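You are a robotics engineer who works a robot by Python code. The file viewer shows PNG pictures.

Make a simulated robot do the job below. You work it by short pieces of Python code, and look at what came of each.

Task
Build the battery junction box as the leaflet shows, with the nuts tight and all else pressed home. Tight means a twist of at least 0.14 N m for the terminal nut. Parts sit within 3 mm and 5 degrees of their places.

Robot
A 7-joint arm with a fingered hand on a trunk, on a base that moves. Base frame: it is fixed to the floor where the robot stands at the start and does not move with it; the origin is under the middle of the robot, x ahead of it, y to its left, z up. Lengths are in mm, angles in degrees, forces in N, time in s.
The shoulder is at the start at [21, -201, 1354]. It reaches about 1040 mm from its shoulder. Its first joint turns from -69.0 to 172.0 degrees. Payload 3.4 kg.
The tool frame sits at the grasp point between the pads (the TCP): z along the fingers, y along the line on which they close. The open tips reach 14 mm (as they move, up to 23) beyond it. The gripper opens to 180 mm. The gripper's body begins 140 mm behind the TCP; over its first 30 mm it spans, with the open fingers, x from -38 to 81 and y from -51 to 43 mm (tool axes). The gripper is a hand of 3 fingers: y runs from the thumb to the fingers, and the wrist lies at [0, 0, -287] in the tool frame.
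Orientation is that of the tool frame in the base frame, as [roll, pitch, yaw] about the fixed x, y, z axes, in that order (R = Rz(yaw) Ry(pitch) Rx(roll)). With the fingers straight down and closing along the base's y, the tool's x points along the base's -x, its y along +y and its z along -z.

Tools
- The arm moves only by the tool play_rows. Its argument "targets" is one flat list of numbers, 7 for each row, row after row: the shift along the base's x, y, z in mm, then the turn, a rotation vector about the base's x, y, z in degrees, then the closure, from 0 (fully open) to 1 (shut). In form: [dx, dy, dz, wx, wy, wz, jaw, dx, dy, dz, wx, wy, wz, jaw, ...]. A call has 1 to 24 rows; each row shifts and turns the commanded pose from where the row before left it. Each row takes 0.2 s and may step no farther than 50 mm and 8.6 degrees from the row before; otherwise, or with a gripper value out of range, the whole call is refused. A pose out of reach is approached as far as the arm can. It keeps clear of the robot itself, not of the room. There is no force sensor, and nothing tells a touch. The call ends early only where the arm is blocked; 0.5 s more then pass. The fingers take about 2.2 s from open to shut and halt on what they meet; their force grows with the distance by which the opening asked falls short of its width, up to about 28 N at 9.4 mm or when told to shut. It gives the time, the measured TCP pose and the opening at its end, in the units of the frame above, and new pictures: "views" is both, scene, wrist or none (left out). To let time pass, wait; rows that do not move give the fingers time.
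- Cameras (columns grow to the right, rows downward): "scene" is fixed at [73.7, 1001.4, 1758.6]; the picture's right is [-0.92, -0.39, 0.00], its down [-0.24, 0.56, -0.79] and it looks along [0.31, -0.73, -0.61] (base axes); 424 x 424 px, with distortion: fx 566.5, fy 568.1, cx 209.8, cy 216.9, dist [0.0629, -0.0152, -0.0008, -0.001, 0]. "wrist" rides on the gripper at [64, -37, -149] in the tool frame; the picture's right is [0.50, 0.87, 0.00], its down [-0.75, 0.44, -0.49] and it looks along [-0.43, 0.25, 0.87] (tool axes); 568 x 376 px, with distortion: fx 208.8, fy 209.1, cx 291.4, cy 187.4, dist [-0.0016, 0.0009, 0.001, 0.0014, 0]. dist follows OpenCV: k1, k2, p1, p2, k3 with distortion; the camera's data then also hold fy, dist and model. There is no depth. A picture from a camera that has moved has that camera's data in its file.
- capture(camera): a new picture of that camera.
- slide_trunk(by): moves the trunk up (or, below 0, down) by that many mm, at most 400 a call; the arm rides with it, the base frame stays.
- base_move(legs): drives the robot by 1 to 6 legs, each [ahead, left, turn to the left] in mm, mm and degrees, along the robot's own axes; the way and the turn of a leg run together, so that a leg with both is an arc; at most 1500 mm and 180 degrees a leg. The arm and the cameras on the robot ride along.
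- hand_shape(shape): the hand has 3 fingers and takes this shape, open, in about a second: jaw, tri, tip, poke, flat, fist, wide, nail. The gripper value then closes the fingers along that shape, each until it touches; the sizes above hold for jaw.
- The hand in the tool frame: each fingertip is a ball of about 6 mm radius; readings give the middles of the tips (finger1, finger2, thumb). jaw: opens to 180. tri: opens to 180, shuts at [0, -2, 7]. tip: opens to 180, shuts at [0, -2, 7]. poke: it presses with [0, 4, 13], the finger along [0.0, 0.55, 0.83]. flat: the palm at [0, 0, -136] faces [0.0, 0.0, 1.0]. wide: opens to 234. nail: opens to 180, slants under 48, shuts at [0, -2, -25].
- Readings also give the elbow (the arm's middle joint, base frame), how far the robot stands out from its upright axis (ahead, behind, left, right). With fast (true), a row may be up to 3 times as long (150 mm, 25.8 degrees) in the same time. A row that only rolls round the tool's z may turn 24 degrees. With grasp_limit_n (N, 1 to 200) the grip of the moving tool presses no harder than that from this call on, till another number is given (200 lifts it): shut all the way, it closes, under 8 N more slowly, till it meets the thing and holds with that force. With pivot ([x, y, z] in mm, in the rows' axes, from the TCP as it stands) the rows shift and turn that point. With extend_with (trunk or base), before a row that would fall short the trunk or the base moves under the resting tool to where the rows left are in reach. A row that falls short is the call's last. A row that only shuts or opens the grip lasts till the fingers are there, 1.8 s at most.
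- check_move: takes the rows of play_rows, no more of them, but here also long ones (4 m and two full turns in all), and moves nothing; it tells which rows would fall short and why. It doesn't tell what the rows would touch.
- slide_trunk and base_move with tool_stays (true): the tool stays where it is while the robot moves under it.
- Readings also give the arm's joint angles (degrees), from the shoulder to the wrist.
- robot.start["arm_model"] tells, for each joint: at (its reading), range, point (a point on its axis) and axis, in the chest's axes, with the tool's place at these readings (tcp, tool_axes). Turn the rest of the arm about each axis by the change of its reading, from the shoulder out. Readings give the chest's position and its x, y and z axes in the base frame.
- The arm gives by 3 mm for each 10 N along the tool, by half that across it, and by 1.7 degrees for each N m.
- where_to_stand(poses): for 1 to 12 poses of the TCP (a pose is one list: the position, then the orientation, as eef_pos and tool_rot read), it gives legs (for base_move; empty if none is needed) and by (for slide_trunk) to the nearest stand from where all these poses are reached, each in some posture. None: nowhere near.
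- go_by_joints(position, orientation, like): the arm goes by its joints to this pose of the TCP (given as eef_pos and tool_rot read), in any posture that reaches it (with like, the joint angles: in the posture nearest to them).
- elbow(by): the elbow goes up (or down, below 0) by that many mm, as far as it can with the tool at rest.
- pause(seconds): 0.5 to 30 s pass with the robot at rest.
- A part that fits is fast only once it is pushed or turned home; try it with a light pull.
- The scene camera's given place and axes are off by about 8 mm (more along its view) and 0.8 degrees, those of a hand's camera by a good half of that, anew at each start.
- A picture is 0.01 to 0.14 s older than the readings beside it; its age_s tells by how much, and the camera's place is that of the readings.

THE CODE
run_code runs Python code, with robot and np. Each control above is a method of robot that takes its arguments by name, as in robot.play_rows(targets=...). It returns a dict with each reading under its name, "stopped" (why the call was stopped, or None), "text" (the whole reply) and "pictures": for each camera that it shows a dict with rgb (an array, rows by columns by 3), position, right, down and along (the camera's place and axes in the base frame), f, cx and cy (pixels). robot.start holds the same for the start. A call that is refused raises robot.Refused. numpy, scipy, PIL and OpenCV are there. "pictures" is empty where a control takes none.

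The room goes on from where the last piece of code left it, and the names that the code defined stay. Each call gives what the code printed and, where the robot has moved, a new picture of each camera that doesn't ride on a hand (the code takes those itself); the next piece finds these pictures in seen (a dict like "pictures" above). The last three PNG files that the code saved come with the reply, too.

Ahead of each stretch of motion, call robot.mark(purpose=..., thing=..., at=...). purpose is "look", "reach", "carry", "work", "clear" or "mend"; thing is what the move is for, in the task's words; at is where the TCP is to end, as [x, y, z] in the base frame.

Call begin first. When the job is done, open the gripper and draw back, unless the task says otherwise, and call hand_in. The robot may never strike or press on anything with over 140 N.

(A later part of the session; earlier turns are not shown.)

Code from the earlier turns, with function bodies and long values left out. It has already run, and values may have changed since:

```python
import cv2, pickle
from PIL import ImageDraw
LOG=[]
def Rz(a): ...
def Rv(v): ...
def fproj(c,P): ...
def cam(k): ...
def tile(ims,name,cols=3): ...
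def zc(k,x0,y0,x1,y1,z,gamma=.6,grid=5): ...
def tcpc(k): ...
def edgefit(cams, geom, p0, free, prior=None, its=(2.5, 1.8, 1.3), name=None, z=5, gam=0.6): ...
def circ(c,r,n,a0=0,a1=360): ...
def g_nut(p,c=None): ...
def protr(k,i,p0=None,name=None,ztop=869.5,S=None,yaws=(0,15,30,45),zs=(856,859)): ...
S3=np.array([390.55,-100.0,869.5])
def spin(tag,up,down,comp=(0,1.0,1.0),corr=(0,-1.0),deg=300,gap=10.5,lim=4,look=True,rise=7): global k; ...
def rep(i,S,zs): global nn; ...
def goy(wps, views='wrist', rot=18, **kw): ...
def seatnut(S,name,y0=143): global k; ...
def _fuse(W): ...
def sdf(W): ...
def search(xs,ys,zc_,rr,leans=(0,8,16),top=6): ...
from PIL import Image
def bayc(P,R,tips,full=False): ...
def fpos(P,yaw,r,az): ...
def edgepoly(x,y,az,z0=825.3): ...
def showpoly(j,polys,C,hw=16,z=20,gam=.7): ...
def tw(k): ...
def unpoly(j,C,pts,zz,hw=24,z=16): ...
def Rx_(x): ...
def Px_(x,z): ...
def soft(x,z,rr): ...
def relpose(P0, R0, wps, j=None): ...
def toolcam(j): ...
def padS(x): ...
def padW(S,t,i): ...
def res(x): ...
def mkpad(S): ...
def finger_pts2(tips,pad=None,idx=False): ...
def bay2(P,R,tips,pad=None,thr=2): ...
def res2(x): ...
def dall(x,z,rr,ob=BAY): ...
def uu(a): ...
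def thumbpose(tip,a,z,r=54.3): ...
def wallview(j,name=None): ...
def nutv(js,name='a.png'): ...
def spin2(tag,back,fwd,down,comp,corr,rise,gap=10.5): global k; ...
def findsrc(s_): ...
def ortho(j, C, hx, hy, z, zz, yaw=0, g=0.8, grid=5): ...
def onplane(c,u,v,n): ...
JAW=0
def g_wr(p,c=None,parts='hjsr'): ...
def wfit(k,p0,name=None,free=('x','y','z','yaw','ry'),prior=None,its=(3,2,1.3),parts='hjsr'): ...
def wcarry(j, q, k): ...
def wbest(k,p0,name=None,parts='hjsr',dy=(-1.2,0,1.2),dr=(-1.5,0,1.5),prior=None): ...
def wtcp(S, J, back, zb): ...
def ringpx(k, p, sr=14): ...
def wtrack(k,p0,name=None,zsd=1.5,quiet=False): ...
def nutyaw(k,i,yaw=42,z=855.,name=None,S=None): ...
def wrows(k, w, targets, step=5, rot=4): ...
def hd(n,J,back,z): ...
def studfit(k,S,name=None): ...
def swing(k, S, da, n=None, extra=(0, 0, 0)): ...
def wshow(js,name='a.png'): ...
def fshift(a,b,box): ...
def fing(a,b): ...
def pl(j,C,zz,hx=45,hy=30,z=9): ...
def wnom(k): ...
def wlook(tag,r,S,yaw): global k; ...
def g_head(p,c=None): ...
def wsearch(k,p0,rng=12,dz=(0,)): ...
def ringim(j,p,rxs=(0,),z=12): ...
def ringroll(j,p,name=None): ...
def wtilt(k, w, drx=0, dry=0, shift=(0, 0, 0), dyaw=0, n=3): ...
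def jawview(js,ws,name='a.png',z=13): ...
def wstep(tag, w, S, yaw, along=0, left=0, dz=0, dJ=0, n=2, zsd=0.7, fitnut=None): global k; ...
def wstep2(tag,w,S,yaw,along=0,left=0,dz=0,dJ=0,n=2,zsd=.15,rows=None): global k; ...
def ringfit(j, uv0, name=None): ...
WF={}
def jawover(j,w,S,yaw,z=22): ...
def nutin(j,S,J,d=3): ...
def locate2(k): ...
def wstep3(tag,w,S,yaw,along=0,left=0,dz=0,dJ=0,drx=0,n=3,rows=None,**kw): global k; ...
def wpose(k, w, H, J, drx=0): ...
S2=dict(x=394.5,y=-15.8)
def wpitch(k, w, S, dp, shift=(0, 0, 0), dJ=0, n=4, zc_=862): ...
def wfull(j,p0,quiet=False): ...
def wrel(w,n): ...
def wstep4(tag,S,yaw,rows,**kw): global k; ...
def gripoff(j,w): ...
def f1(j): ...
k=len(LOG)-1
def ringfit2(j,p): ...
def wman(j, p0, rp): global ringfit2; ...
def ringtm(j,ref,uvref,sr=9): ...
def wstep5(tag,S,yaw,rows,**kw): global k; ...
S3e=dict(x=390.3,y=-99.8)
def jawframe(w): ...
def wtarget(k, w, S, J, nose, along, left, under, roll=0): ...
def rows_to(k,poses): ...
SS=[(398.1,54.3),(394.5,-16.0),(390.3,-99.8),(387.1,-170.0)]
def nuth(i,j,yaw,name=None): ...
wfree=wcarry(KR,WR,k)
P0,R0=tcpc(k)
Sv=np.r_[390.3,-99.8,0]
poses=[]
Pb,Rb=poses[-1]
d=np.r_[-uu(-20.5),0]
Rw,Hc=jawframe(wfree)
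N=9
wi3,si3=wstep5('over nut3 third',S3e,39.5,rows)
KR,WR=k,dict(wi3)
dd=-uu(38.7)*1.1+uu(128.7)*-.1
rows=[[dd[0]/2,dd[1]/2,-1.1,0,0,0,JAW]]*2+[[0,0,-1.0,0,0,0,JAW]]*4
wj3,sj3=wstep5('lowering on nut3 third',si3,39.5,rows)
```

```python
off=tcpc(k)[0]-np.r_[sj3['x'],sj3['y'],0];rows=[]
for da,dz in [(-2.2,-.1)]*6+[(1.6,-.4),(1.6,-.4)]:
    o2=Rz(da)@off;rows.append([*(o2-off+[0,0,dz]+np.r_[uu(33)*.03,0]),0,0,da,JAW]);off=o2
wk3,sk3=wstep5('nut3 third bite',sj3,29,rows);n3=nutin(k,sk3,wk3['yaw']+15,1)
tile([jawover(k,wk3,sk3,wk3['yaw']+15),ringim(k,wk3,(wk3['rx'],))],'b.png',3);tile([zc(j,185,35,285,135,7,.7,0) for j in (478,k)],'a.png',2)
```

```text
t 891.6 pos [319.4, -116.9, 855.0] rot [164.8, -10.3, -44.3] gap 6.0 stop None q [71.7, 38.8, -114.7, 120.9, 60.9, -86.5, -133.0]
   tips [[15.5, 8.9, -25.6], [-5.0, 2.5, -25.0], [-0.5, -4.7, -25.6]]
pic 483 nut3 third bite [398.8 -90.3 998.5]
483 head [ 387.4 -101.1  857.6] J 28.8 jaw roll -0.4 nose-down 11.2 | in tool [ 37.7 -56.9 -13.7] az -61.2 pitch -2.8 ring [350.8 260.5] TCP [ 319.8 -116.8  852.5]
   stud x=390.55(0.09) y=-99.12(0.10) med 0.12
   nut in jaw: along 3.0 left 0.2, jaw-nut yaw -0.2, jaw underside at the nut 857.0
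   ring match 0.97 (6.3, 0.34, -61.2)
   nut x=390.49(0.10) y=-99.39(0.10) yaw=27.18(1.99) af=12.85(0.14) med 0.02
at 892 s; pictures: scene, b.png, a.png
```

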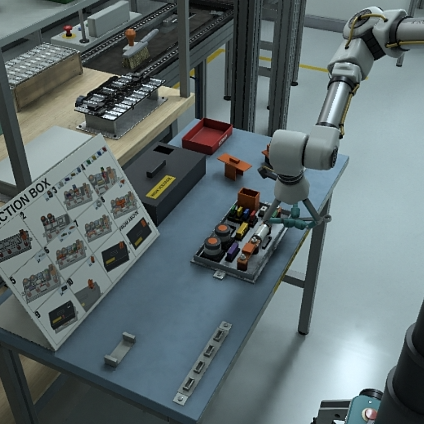

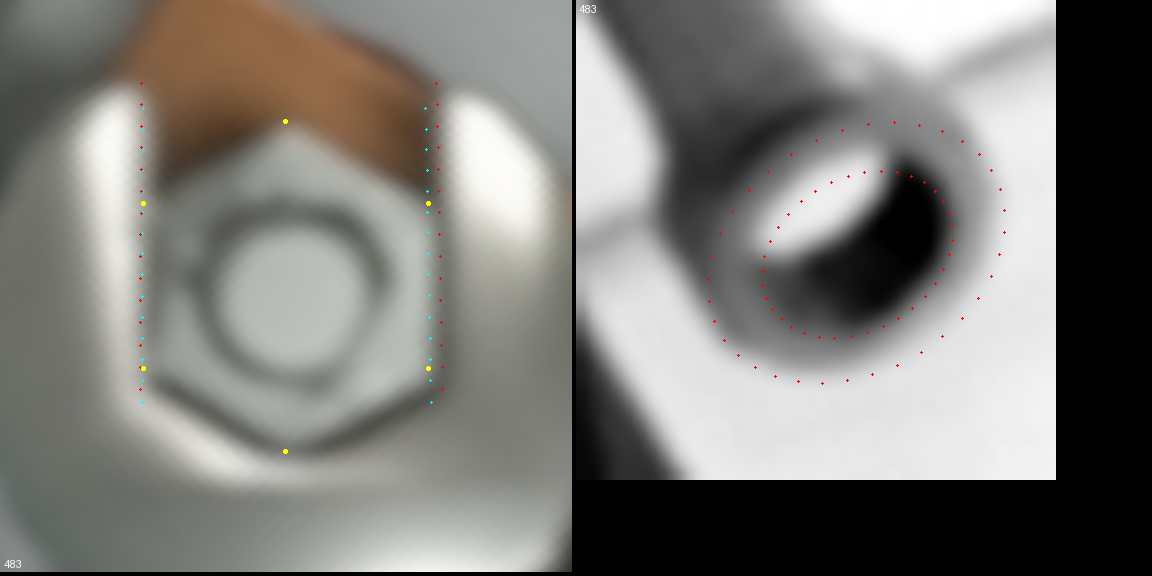

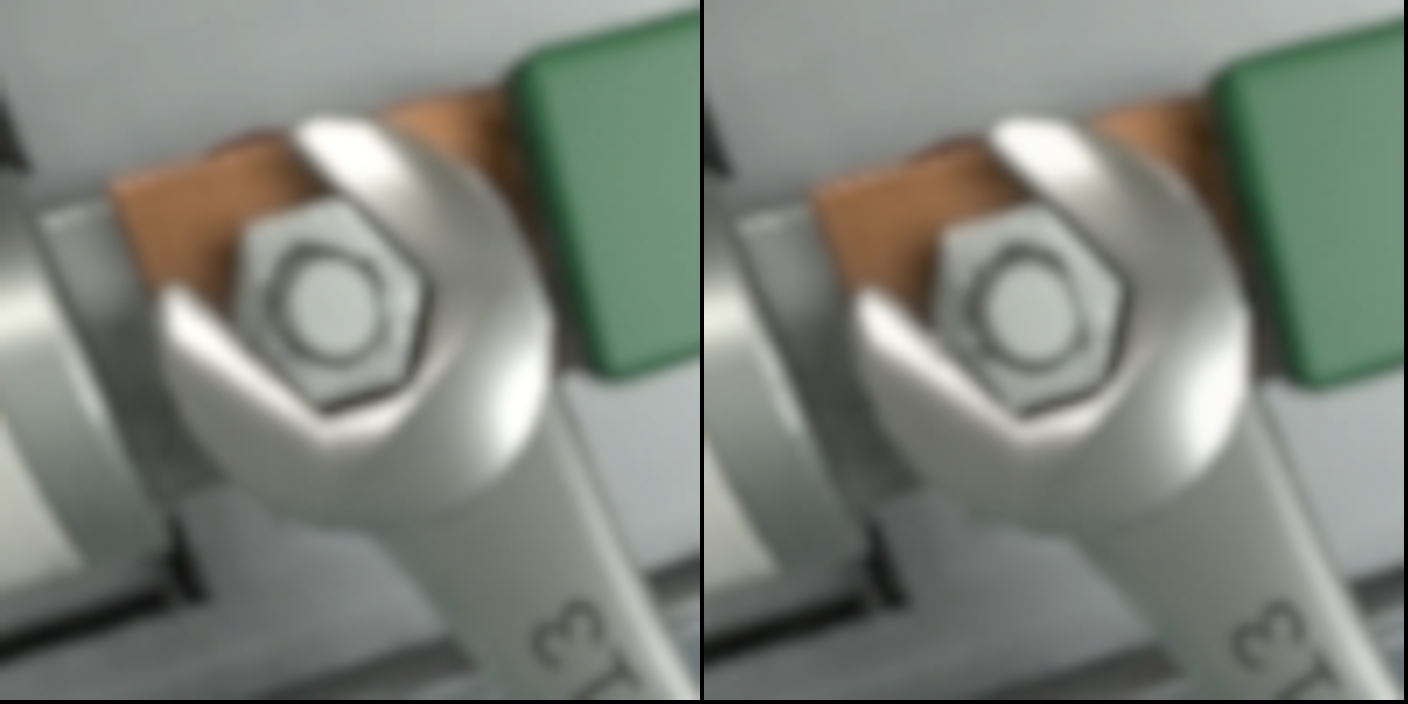

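```python
K3=k;Sx=dict(x=390.4,y=-99.5)
off=tcpc(k)[0]-np.r_[Sx['x'],Sx['y'],859.5];rows=[];Jc=28.8
for i in range(10):
    v=np.r_[uu(Jc+90)*(-.7 if i<3 else 0),-2.6];o2=Rv(v)@off;rows.append([*(o2-off),*v,JAW]);off=o2;Jc-=2.6
wl3,sl3=wstep5('nut3 swing f',sk3,3,rows);n3=nutin(k,sl3,wl3['yaw']+15,3);fing(K3,k)
wshow((K3,479,k));tile([f1(j) for j in (K3,k,459,446)],'b.png',4)
```

```text
t 894.0 pos [319.8, -84.6, 853.0] rot [166.5, -10.8, -70.5] gap 6.0 stop None q [69.4, 36.1, -108.7, 116.1, 68.4, -86.5, -111.6]
   tips [[15.5, 8.9, -25.6], [-5.0, 2.5, -25.0], [-0.5, -4.7, -25.6]]
pic 484 nut3 swing f [397.8 -95.1 997.3]
484 head [ 386.8 -100.3  861.1] J 3.4 jaw roll -0.5 nose-down 8.6 | in tool [ 38.2 -56.9 -14.7] az -61.2 pitch -1.9 ring [350.6 259. ] TCP [318.9 -84.9 852.9]
   stud x=390.16(0.07) y=-99.95(0.09) med 0.11
   nut in jaw: along 3.4 left 0.1, jaw-nut yaw 0.4, jaw underside at the nut 860.6
   ring match 0.90 (6.8, 0.59, -61.2)
   nut x=390.27(0.06) y=-100.21(0.11) yaw=3.70(2.04) af=12.98(0.11) med 0.08
   finger1 [-0.2  0.4] thumb [-0.5 -0.7] finger2 [0.2 0.9]
at 894 s; pictures: scene, a.png, b.png
```

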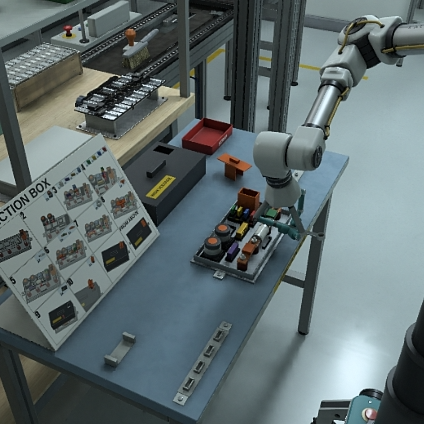

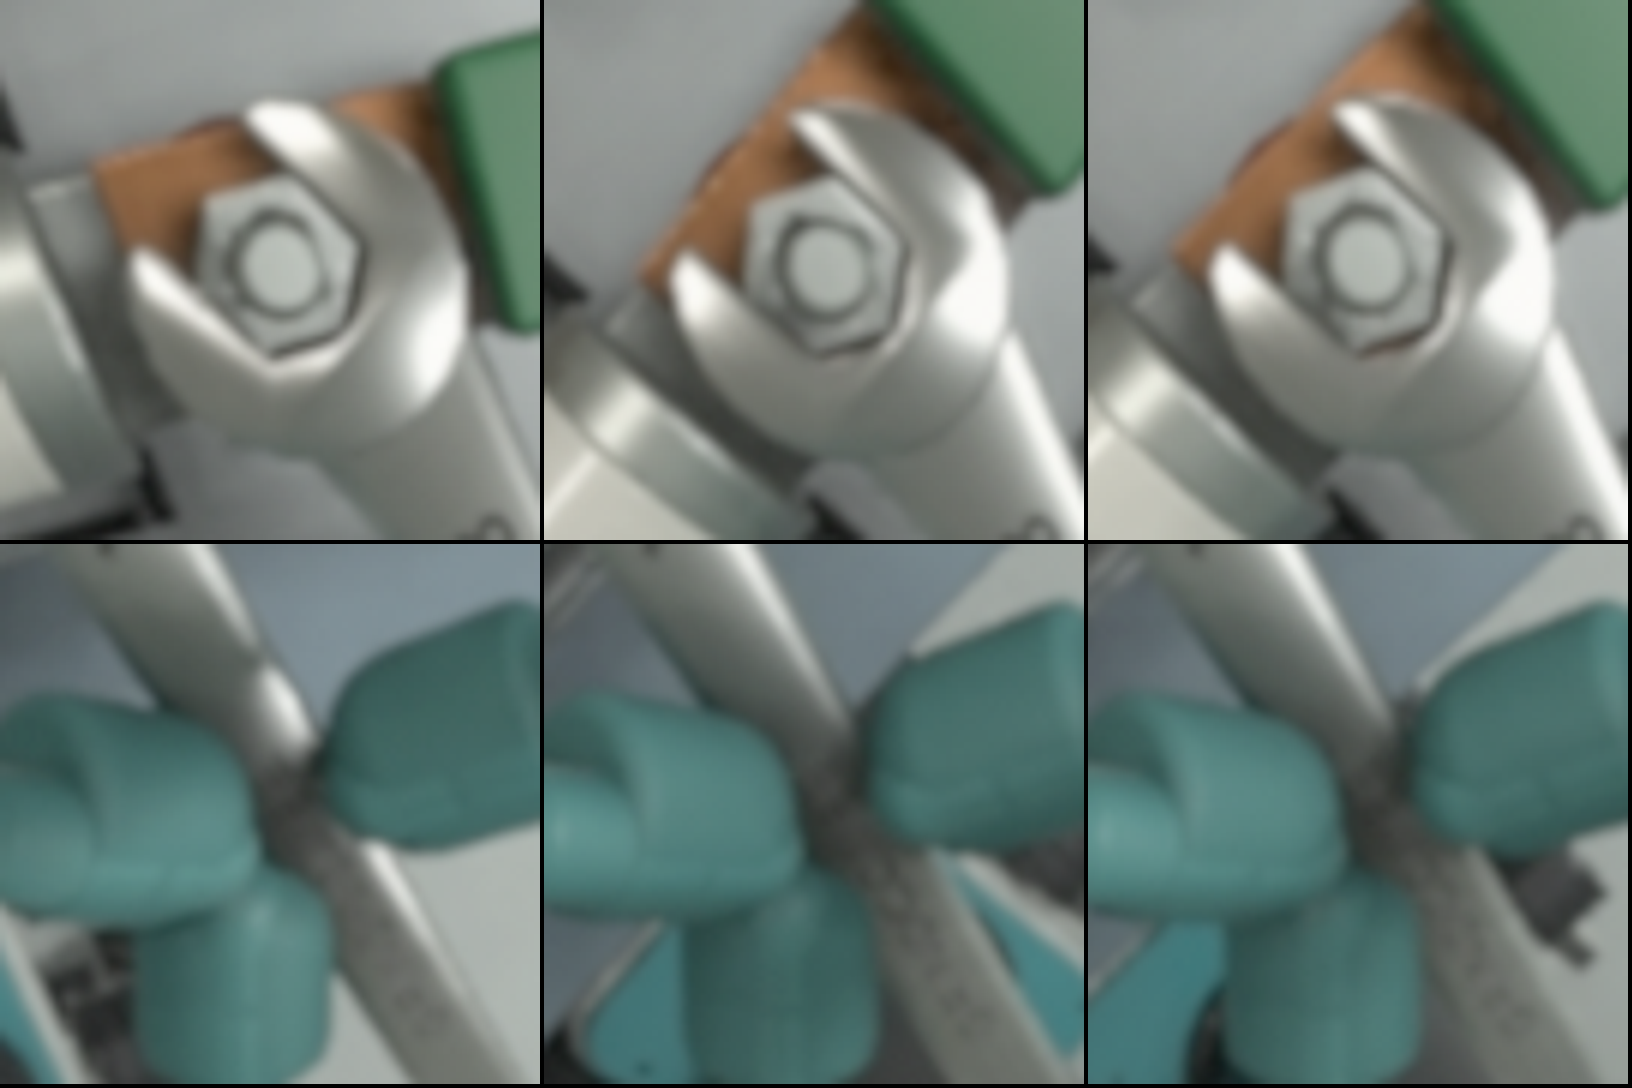

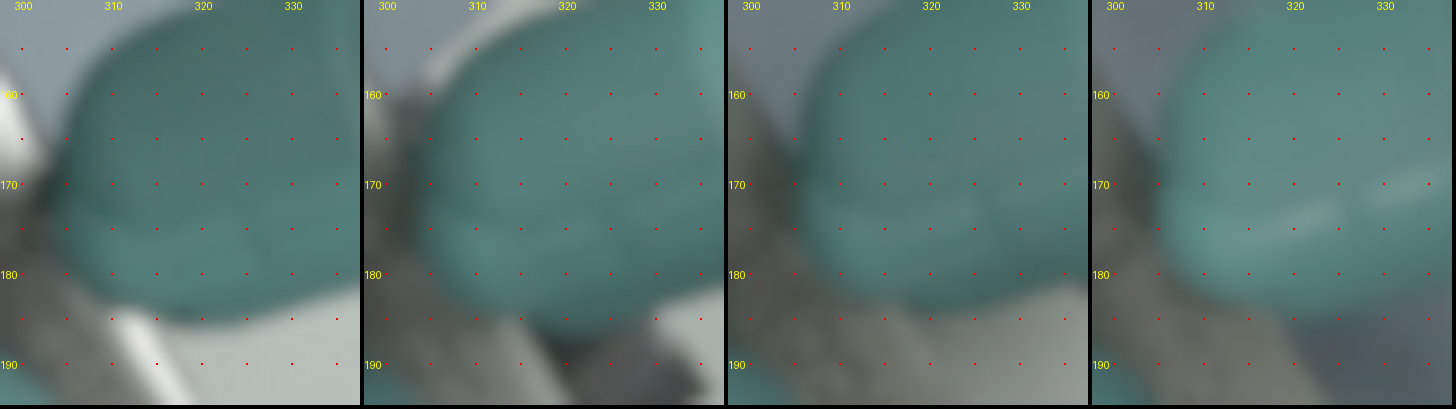

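```python
wm3,sm3=wstep5('nut3 swing g',sl3,-21,swing(k,dict(x=390.3,y=-99.9),-26,10,(0,0,-.8)));n3=nutin(k,sm3,wm3['yaw']+15,1);fing(K3,k)
wshow((K3,480,k));tile([f1(j) for j in (K3,k,459,446)],'b.png',4)
```

```text
t 896.4 pos [333.0, -54.1, 851.6] rot [166.5, -10.8, -96.5] gap 5.9 stop None q [66.9, 34.3, -102.1, 109.5, 75.4, -85.5, -93.1]
   tips [[15.5, 8.9, -25.6], [-5.0, 2.5, -25.0], [-0.5, -4.7, -25.6]]
pic 485 nut3 swing g [398.2 -98.5 998.8]
485 head [387.1 -99.  859.7] J -22.6 jaw roll -0.7 nose-down 8.3 | in tool [ 38.1 -57.3 -15. ] az -61.2 pitch -1.6 ring [350.1 258.2] TCP [332.4 -55.4 851.3]
   stud x=390.33(0.08) y=-100.09(0.08) med 0.11
   nut in jaw: along 3.2 left 0.2, jaw-nut yaw -1.6, jaw underside at the nut 859.2
   ring match 0.89 (6.52, 0.79, -61.2)
   nut x=389.69(0.07) y=-100.06(0.09) yaw=-19.02(1.65) af=14.13(0.10) med 0.07
   finger1 [-0.1  0.4] thumb [-0.2 -0.9] finger2 [0.2 0. ]
at 896 s; pictures: scene, a.png, b.png
```

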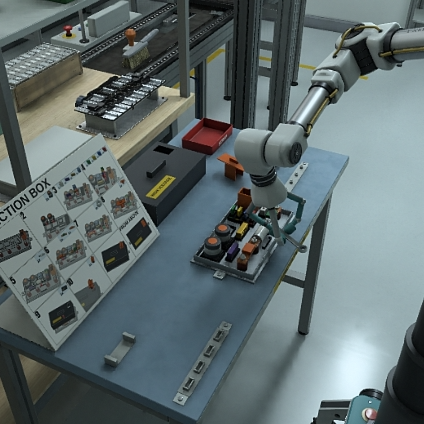

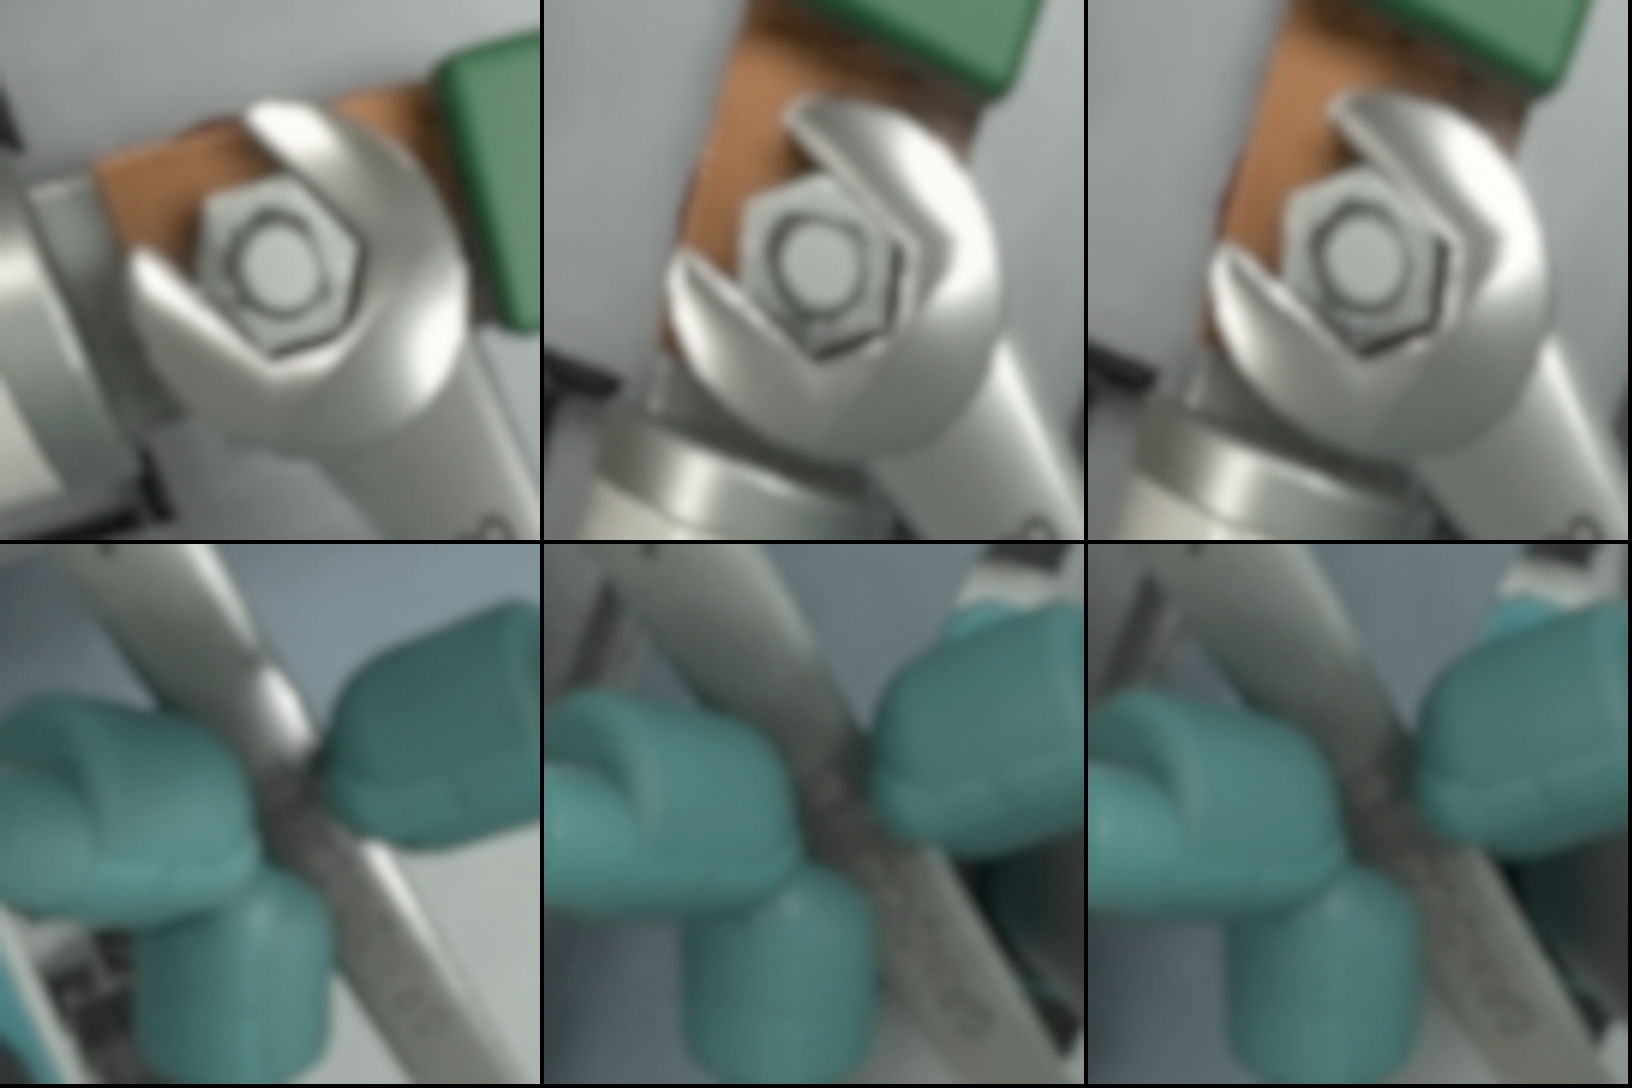

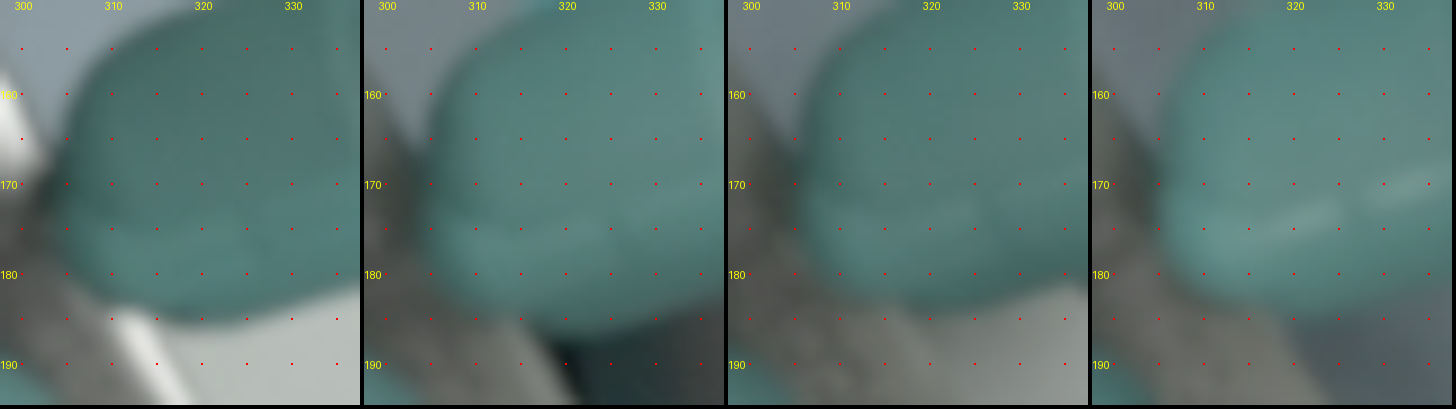

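```python
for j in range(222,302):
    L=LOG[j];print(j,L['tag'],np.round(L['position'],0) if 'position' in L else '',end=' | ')
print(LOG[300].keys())
o=findsrc("' turned'")+findsrc(" turned'")
seen_=set()
for kk,t in o:
    if kk in seen_: continue
    seen_.add(kk);print('#####',kk);print(t[:900])
```

```text
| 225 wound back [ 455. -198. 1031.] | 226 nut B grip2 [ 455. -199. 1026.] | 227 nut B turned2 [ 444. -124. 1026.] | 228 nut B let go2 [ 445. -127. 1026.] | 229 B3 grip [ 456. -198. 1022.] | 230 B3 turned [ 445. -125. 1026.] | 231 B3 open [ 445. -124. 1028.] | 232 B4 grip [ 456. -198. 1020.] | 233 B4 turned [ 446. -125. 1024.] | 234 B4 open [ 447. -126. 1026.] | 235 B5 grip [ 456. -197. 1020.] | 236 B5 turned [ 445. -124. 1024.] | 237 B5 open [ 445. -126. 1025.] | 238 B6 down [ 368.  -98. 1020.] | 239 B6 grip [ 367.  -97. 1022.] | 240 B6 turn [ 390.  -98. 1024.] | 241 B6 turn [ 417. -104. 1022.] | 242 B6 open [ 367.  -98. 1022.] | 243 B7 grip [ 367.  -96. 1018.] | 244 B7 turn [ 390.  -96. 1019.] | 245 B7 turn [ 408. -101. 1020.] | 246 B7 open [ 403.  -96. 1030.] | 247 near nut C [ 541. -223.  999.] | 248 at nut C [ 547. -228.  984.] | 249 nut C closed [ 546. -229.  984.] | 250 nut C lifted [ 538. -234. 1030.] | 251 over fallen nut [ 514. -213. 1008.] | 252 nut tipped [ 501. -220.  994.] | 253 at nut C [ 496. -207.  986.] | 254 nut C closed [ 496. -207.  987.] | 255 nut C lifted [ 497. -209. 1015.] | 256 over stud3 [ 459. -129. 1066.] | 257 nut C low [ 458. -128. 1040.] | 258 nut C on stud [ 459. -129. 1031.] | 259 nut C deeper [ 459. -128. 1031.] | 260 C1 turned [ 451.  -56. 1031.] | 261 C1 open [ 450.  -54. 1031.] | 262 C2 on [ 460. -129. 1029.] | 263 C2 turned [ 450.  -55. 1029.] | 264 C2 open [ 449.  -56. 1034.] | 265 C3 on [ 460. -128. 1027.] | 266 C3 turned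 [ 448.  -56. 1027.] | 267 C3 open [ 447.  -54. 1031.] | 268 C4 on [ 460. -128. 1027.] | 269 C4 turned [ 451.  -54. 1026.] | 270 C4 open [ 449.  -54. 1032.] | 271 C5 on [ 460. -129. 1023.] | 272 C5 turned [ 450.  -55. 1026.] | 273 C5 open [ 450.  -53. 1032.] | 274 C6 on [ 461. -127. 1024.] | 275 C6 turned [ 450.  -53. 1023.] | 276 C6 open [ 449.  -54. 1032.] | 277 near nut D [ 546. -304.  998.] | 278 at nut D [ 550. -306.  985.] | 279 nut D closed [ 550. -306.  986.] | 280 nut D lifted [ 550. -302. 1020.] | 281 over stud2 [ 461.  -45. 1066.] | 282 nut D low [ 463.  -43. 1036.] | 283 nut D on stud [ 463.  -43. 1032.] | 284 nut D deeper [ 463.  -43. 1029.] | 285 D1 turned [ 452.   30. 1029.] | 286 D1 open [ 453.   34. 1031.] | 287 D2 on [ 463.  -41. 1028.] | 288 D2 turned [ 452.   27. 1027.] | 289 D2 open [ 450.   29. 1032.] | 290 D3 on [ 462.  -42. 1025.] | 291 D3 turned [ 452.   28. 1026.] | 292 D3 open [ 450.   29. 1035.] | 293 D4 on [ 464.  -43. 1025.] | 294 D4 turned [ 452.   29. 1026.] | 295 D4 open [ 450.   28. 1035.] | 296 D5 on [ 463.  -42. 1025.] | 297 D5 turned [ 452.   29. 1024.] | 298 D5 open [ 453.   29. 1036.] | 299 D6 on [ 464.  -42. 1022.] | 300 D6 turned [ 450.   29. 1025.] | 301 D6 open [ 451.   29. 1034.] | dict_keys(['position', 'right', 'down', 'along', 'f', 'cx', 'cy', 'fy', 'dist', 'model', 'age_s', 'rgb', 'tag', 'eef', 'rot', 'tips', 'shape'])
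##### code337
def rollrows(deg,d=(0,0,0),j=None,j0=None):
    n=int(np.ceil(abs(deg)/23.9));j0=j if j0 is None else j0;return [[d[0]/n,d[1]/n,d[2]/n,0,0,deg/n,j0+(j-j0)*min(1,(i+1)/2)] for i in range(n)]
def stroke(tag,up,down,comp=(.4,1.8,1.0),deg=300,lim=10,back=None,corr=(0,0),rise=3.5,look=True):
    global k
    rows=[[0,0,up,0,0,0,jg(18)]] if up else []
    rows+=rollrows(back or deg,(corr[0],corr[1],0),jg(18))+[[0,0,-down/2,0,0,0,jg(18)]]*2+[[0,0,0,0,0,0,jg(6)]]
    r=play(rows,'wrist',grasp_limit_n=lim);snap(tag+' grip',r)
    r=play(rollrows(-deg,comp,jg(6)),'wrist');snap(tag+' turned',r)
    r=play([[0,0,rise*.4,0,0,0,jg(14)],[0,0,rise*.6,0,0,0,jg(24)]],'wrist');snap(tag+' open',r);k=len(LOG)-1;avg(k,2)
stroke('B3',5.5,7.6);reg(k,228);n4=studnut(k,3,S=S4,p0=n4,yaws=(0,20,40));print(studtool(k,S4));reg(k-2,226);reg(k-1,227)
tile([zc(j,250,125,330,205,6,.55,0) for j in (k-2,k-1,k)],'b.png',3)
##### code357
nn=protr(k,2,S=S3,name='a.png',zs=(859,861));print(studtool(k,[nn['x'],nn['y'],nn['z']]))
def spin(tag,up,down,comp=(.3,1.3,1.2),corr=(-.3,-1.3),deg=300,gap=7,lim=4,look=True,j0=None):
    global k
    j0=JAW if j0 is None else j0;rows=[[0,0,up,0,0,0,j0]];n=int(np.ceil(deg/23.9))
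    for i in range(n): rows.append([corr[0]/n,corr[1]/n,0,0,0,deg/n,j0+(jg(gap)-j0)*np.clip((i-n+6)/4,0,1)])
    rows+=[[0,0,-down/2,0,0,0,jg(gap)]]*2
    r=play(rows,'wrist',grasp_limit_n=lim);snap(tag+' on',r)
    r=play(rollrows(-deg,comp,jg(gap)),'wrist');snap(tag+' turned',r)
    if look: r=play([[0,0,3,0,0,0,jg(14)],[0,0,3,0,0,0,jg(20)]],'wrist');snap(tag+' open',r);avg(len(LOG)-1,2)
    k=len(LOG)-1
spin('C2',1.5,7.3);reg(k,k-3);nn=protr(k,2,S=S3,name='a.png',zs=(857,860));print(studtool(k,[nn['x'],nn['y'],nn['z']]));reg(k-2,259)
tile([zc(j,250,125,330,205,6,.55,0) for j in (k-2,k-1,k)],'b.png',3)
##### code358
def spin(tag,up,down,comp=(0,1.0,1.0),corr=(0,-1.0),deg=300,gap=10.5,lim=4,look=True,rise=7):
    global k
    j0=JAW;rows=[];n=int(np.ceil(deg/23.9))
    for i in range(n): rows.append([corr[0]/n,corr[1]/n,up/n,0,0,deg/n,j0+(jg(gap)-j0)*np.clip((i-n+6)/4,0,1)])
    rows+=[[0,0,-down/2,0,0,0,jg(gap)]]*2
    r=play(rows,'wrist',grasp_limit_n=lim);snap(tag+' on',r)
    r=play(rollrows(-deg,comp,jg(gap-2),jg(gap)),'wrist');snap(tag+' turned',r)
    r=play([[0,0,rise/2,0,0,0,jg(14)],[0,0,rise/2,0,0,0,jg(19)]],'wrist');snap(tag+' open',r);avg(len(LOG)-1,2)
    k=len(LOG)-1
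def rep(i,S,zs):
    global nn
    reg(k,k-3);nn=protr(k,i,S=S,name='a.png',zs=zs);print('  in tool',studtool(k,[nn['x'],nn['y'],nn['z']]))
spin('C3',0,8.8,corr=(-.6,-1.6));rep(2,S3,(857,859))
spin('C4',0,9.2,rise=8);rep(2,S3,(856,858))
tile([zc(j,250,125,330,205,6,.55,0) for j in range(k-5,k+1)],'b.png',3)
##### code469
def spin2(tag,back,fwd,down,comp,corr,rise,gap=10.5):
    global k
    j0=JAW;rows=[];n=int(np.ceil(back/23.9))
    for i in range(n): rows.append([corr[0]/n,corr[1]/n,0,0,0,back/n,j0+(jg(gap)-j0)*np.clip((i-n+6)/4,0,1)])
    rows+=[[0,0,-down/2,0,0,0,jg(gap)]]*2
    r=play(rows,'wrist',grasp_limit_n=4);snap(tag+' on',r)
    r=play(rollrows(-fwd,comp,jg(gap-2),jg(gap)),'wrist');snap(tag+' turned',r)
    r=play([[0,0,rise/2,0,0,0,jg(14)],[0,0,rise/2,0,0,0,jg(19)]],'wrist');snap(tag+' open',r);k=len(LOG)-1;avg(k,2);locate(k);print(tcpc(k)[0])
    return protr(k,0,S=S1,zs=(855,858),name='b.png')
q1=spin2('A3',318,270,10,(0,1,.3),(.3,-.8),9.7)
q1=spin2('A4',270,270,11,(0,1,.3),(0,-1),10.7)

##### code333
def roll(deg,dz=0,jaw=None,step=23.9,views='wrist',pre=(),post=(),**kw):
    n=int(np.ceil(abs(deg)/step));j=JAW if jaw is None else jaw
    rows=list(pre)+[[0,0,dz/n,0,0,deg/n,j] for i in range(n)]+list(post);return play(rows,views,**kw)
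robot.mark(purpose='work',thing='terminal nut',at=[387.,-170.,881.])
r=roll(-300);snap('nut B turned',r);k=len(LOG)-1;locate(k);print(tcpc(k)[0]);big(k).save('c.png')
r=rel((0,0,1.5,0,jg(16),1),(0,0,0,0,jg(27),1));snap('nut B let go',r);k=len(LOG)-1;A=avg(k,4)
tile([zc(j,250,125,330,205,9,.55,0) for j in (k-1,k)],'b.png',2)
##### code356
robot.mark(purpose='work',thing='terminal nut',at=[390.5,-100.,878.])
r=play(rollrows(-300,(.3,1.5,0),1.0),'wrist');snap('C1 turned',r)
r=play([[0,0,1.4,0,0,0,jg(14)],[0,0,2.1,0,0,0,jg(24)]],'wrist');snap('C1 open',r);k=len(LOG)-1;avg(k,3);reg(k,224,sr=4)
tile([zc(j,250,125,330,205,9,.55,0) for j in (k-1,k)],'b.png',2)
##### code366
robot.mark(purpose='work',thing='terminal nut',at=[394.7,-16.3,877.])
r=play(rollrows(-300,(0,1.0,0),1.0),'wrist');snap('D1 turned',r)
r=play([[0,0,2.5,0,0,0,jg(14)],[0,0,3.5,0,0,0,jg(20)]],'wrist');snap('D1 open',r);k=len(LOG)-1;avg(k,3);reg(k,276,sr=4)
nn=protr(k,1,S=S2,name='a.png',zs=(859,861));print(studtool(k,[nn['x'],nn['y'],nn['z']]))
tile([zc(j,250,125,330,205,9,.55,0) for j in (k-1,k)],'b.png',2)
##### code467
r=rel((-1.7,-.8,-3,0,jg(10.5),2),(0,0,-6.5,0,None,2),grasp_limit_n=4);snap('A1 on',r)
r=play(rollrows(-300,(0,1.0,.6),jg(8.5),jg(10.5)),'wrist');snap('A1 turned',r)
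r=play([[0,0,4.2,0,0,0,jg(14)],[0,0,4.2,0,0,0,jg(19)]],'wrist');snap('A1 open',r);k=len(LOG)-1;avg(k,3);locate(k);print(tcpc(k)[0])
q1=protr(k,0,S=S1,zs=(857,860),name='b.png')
at 896 s; pictures: none, as the robot has not moved
```

```python
def sideview(j,S,s=.06,hw=11,z0=880,z1=838):
    c=cam(j);a=np.degrees(np.arctan2(*(np.array(S)-c['position'][:2])[::-1]))
    e=np.r_[uu(a-90),0];X,Z=np.meshgrid(np.arange(-hw,hw,s),np.arange(z0,z1,-s*1.6));Pw=np.array([*S,0])+X[...,None]*e+Z[...,None]*np.array([0,0,1.])
    uv=fproj(c,Pw.reshape(-1,3)).reshape(*X.shape,2).astype('f4');im=cv2.remap(c['rgb'],uv[...,0],uv[...,1],cv2.INTER_CUBIC)
    I=Image.fromarray((255*(im/255.)**.8).astype('u1'));dr=ImageDraw.Draw(I);dr.text((3,3),'%d %s'%(j,LOG[j]['tag']),fill=(255,255,0))
    for z in (869.5,861.8,855): y=(z0-z)/(s*1.6);dr.line([0,y,25,y],fill=(255,0,0));dr.line([I.width/2-4,y,I.width/2+4,y],fill=(255,0,0))
    return I
tile([sideview(j,SS[2]) for j in (264,267,270,273,276)]+[sideview(j,SS[1]) for j in (289,292,295,298,301)]+[sideview(j,SS[0]) for j in (392,395,398,401,404)],'a.png',5)
for i,js in ((2,(264,267,270,273,276)),(1,(289,292,295,298,301))):
    for j in js:
        try: print(j,end=' ');protr(j,i,S=(S3 if i==2 else S2),zs=(855,857))
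        except Exception as e: print(e)
```

```text
264 264 x=390.39(0.20) y=-98.42(0.17) z=860.23(0.68) yaw=22.06(3.91) af=13.18(0.22) rt=2.51(0.14) med 0.12
267 267 x=390.50(0.19) y=-98.46(0.18) z=859.38(0.64) yaw=27.47(2.95) af=13.14(0.18) rt=2.49(0.13) med 0.08
270 270 x=390.02(0.17) y=-98.81(0.21) z=857.40(0.70) yaw=15.71(3.05) af=13.33(0.18) rt=2.88(0.17) med 0.12
273 273 x=390.05(0.16) y=-99.05(0.17) z=855.95(0.59) yaw=9.97(3.09) af=13.30(0.19) rt=2.99(0.15) med 0.09
276 276 x=390.04(0.17) y=-99.02(0.16) z=855.43(0.60) yaw=46.77(3.09) af=13.09(0.18) rt=3.02(0.15) med 0.08
289 0
292 0
295 0
298 0
301 0
at 896 s; pictures: a.png
```

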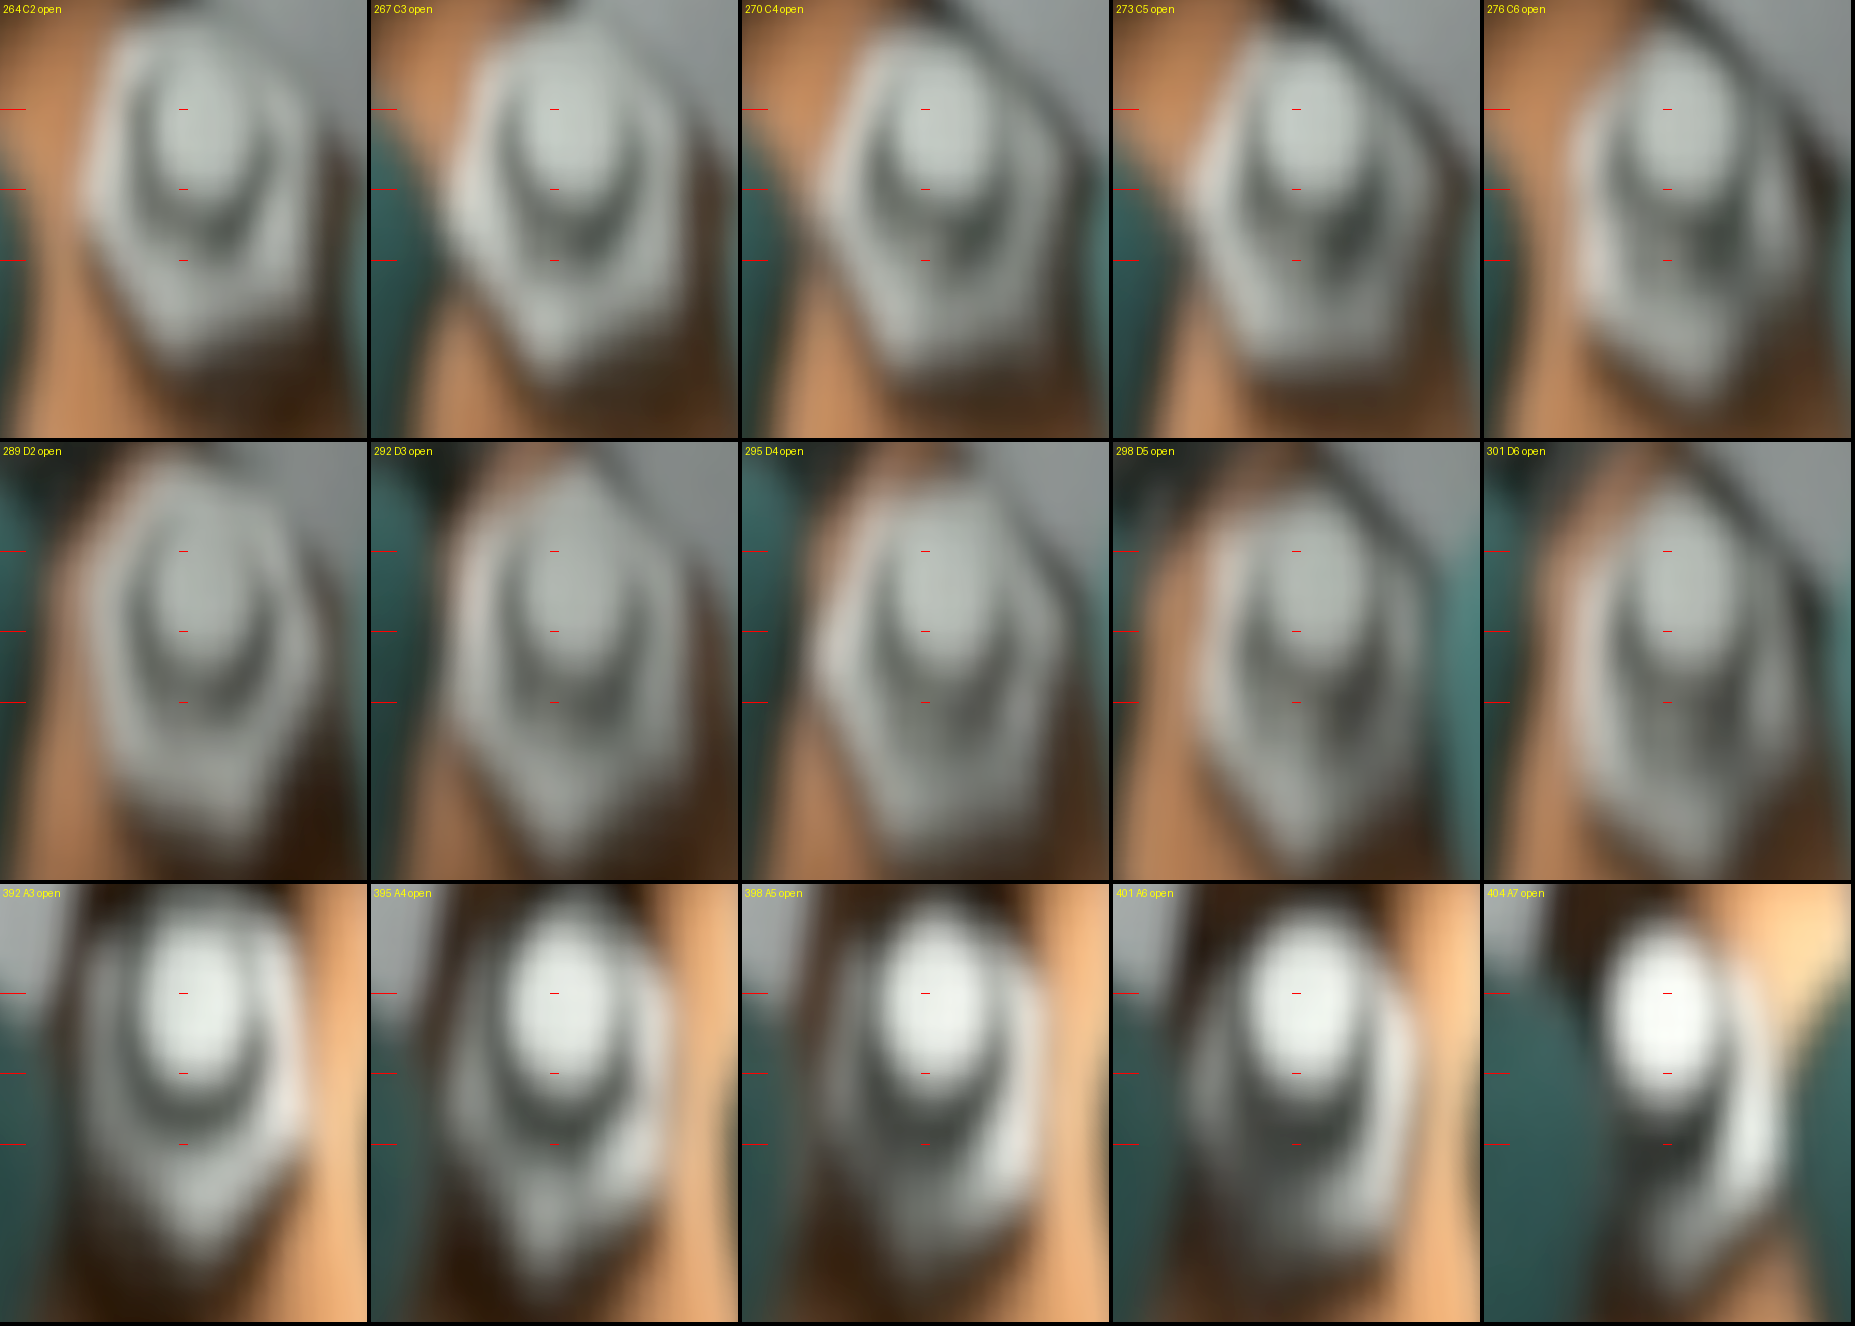

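```python
def rebite(tag):
    global wi3,si3
    wfree=wcarry(KR,WR,k);P0,R0=tcpc(k);Sv=np.r_[390.3,-99.8,0];poses=[]
    for a in (1.3,2.6): poses.append((Sv+Rz(a)@(P0-Sv),Rz(a)@R0))
    Pb,Rb=poses[-1];d=np.r_[-uu(-20.5),0]
    for b,z in ((3,.4),(7,1),(11,1.6),(14,2.6)): poses.append((Pb+d*b+[0,0,z],Rb))
    N=9
    for i in range(1,N+1):
        t=i/N;s=np.clip((t-.35)/.65,0,1)
        poses.append(wtarget(k,wfree,S3e,-20.3+(38.6+20.3)*t,9.5+2.5*t,16.8+(4.4-16.8)*s,0,860+7.5*min(1,t*3)-2.0*s**2,0))
    rows=rows_to(k,poses);robot.mark(purpose="work",thing="terminal nut",at=poses[-1][0].tolist())
    wi3,si3=wstep5(tag,S3e,39.5,rows);nutin(k,si3,39,0)
    tile([jawover(k,wi3,si3,39.5),ringim(k,wi3,(wi3['rx'],))],'b.png',3)
rebite('over nut3 fourth')
```

```text
t 899.9 pos [322.2, -127.2, 863.1] rot [164.4, -9.7, -34.4] gap 5.9 stop None q [73.6, 40.5, -116.7, 123.4, 58.6, -86.2, -141.7]
   tips [[15.5, 8.9, -25.6], [-5.0, 2.5, -25.0], [-0.5, -4.7, -25.6]]
pic 486 over nut3 fourth [ 398.7  -86.2 1006. ]
486 head [ 387.8 -100.2  864.9] J 38.8 jaw roll 0.1 nose-down 12.4 | in tool [ 37.4 -57.2 -13.1] az -61.3 pitch -3.3 ring [350.8 261. ] TCP [ 323.9 -127.5  861.4]
   stud x=390.52(0.16) y=-99.69(0.18) med 0.24
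   nut in jaw: along 3.3 left -1.3, jaw-nut yaw -0.7, jaw underside at the nut 864.3
   ring match 0.97 (6.1, 0.54, -61.3)
   nut x=390.66(0.21) y=-100.25(0.13) yaw=43.75(3.22) af=13.20(0.17) med 0.06
at 900 s; pictures: scene, b.png
```

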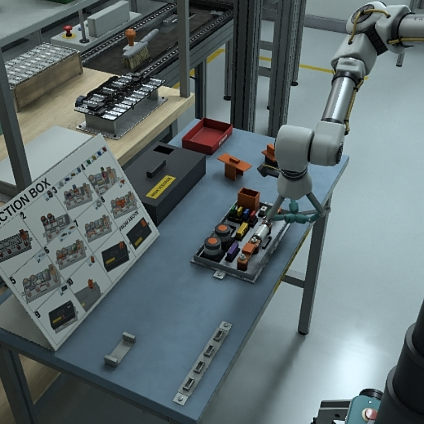

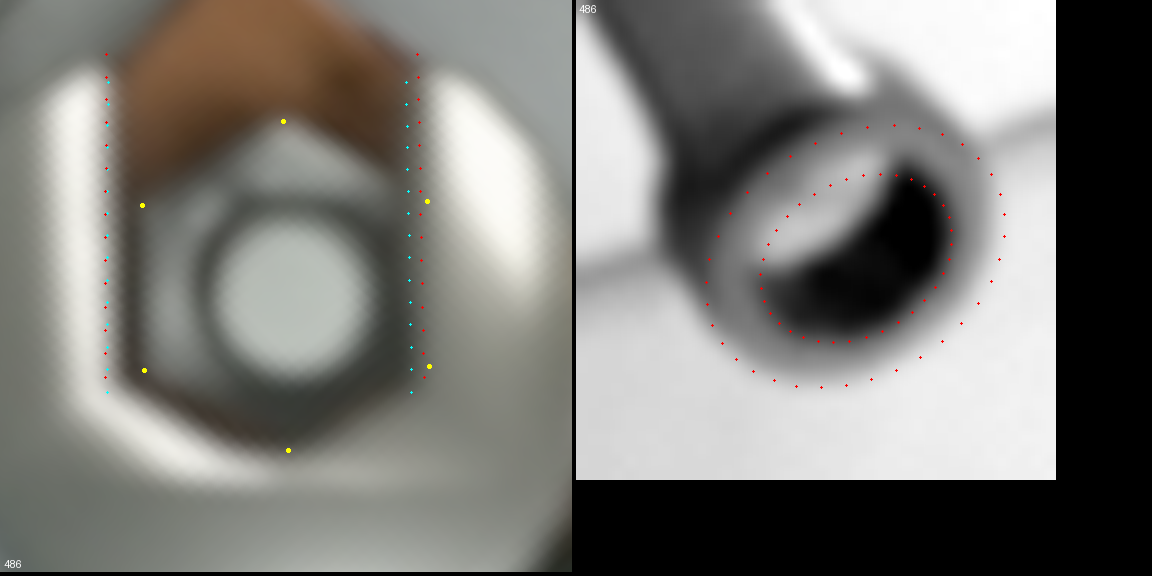

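```python
KR,WR=k,dict(wi3)
dd=-uu(38.8)*.5+uu(128.8)*-1.15
rows=[[dd[0]/2,dd[1]/2,-.6,0,0,0,JAW]]*2+[[0,0,-1.05,0,0,0,JAW]]*4
wj3,sj3=wstep5('lowering on nut3 fourth',si3,39.5,rows);n3=nutin(k,sj3,39,0)
tile([jawover(k,wj3,sj3,39.5),ringim(k,wj3,(wj3['rx'],))],'b.png',3)
```

```text
t 901.5 pos [323.7, -130.1, 857.0] rot [164.4, -9.7, -34.4] gap 6.0 stop None q [73.1, 40.5, -117.0, 122.8, 58.0, -85.7, -141.9]
   tips [[15.5, 8.9, -25.6], [-5.0, 2.5, -25.0], [-0.5, -4.7, -25.6]]
pic 487 lowering on nut3 fourth [ 399.2  -89.4 1000.7]
487 head [ 388.6 -101.5  863.4] J 39.0 jaw roll -0.5 nose-down 9.6 | in tool [ 38.5 -57.3 -16.3] az -60.9 pitch -0.6 ring [349.4 257.8] TCP [ 323.7 -129.3  856.5]
   stud x=390.43(0.07) y=-99.28(0.11) med 0.10
   nut in jaw: along 3.2 left 0.6, jaw-nut yaw -0.5, jaw underside at the nut 862.8
   ring match 0.99 (6.39, 0.89, -60.9)
   nut x=390.58(0.16) y=-99.54(0.16) yaw=40.16(2.46) af=12.92(0.22) med 0.01
at 901 s; pictures: scene, b.png
```

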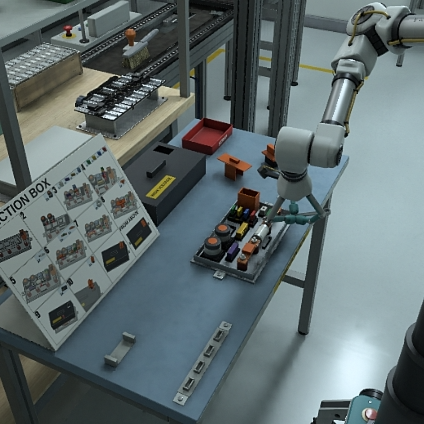

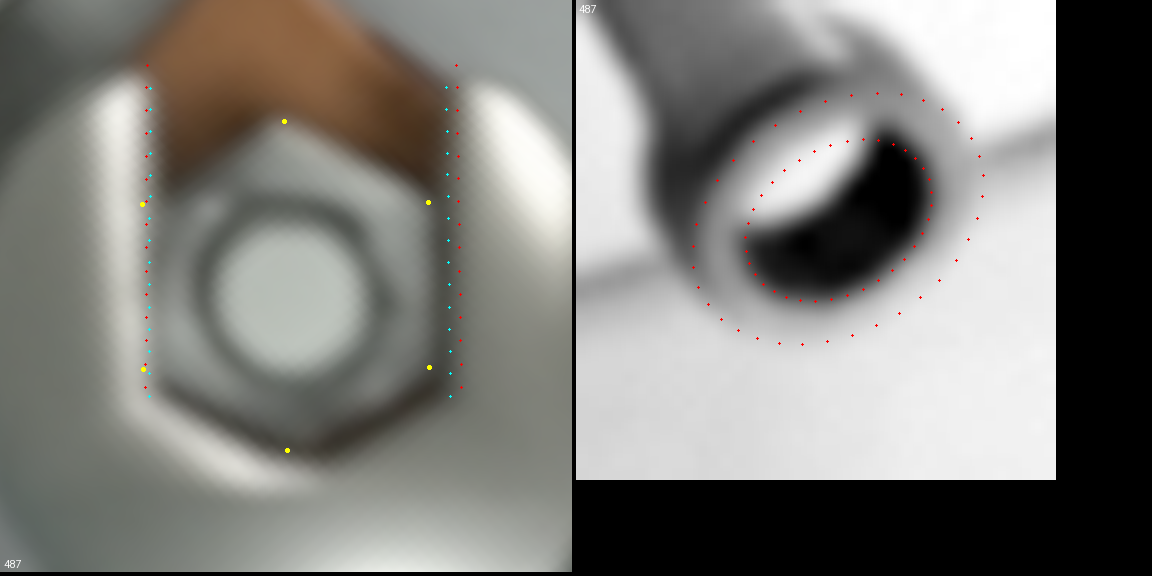

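```python
dd=uu(129)*1.1-uu(39)*.3
rows=[[dd[0]/3,dd[1]/3,0,0,0,0,JAW]]*3
wj3,sj3=wstep5('sweep left on nut3',sj3,39.5,rows);n3=nutin(k,sj3,39,0)
tile([jawover(k,wj3,sj3,39.5),ringim(k,wj3,(wj3['rx'],))],'b.png',3)
```

```text
t 902.1 pos [323.5, -130.0, 856.9] rot [164.4, -9.7, -34.4] gap 6.0 stop None q [73.1, 40.5, -117.0, 122.8, 57.9, -85.7, -141.9]
   tips [[15.5, 8.9, -25.6], [-5.0, 2.5, -25.0], [-0.5, -4.7, -25.6]]
pic 488 sweep left on nut3 [ 399.   -89.3 1000.6]
488 head [ 388.5 -101.5  863.4] J 38.8 jaw roll -0.6 nose-down 9.5 | in tool [ 38.6 -57.3 -16.4] az -60.7 pitch -0.5 ring [348.8 257.8] TCP [ 323.5 -129.2  856.4]
   stud x=390.41(0.08) y=-99.24(0.10) med 0.12
   nut in jaw: along 3.2 left 0.6, jaw-nut yaw -0.7, jaw underside at the nut 862.9
   ring match 0.98 (6.28, 0.97, -60.7)
   nut x=390.58(0.15) y=-99.62(0.14) yaw=41.58(2.77) af=12.92(0.20) med 0.03
at 902 s; pictures: scene, b.png
```

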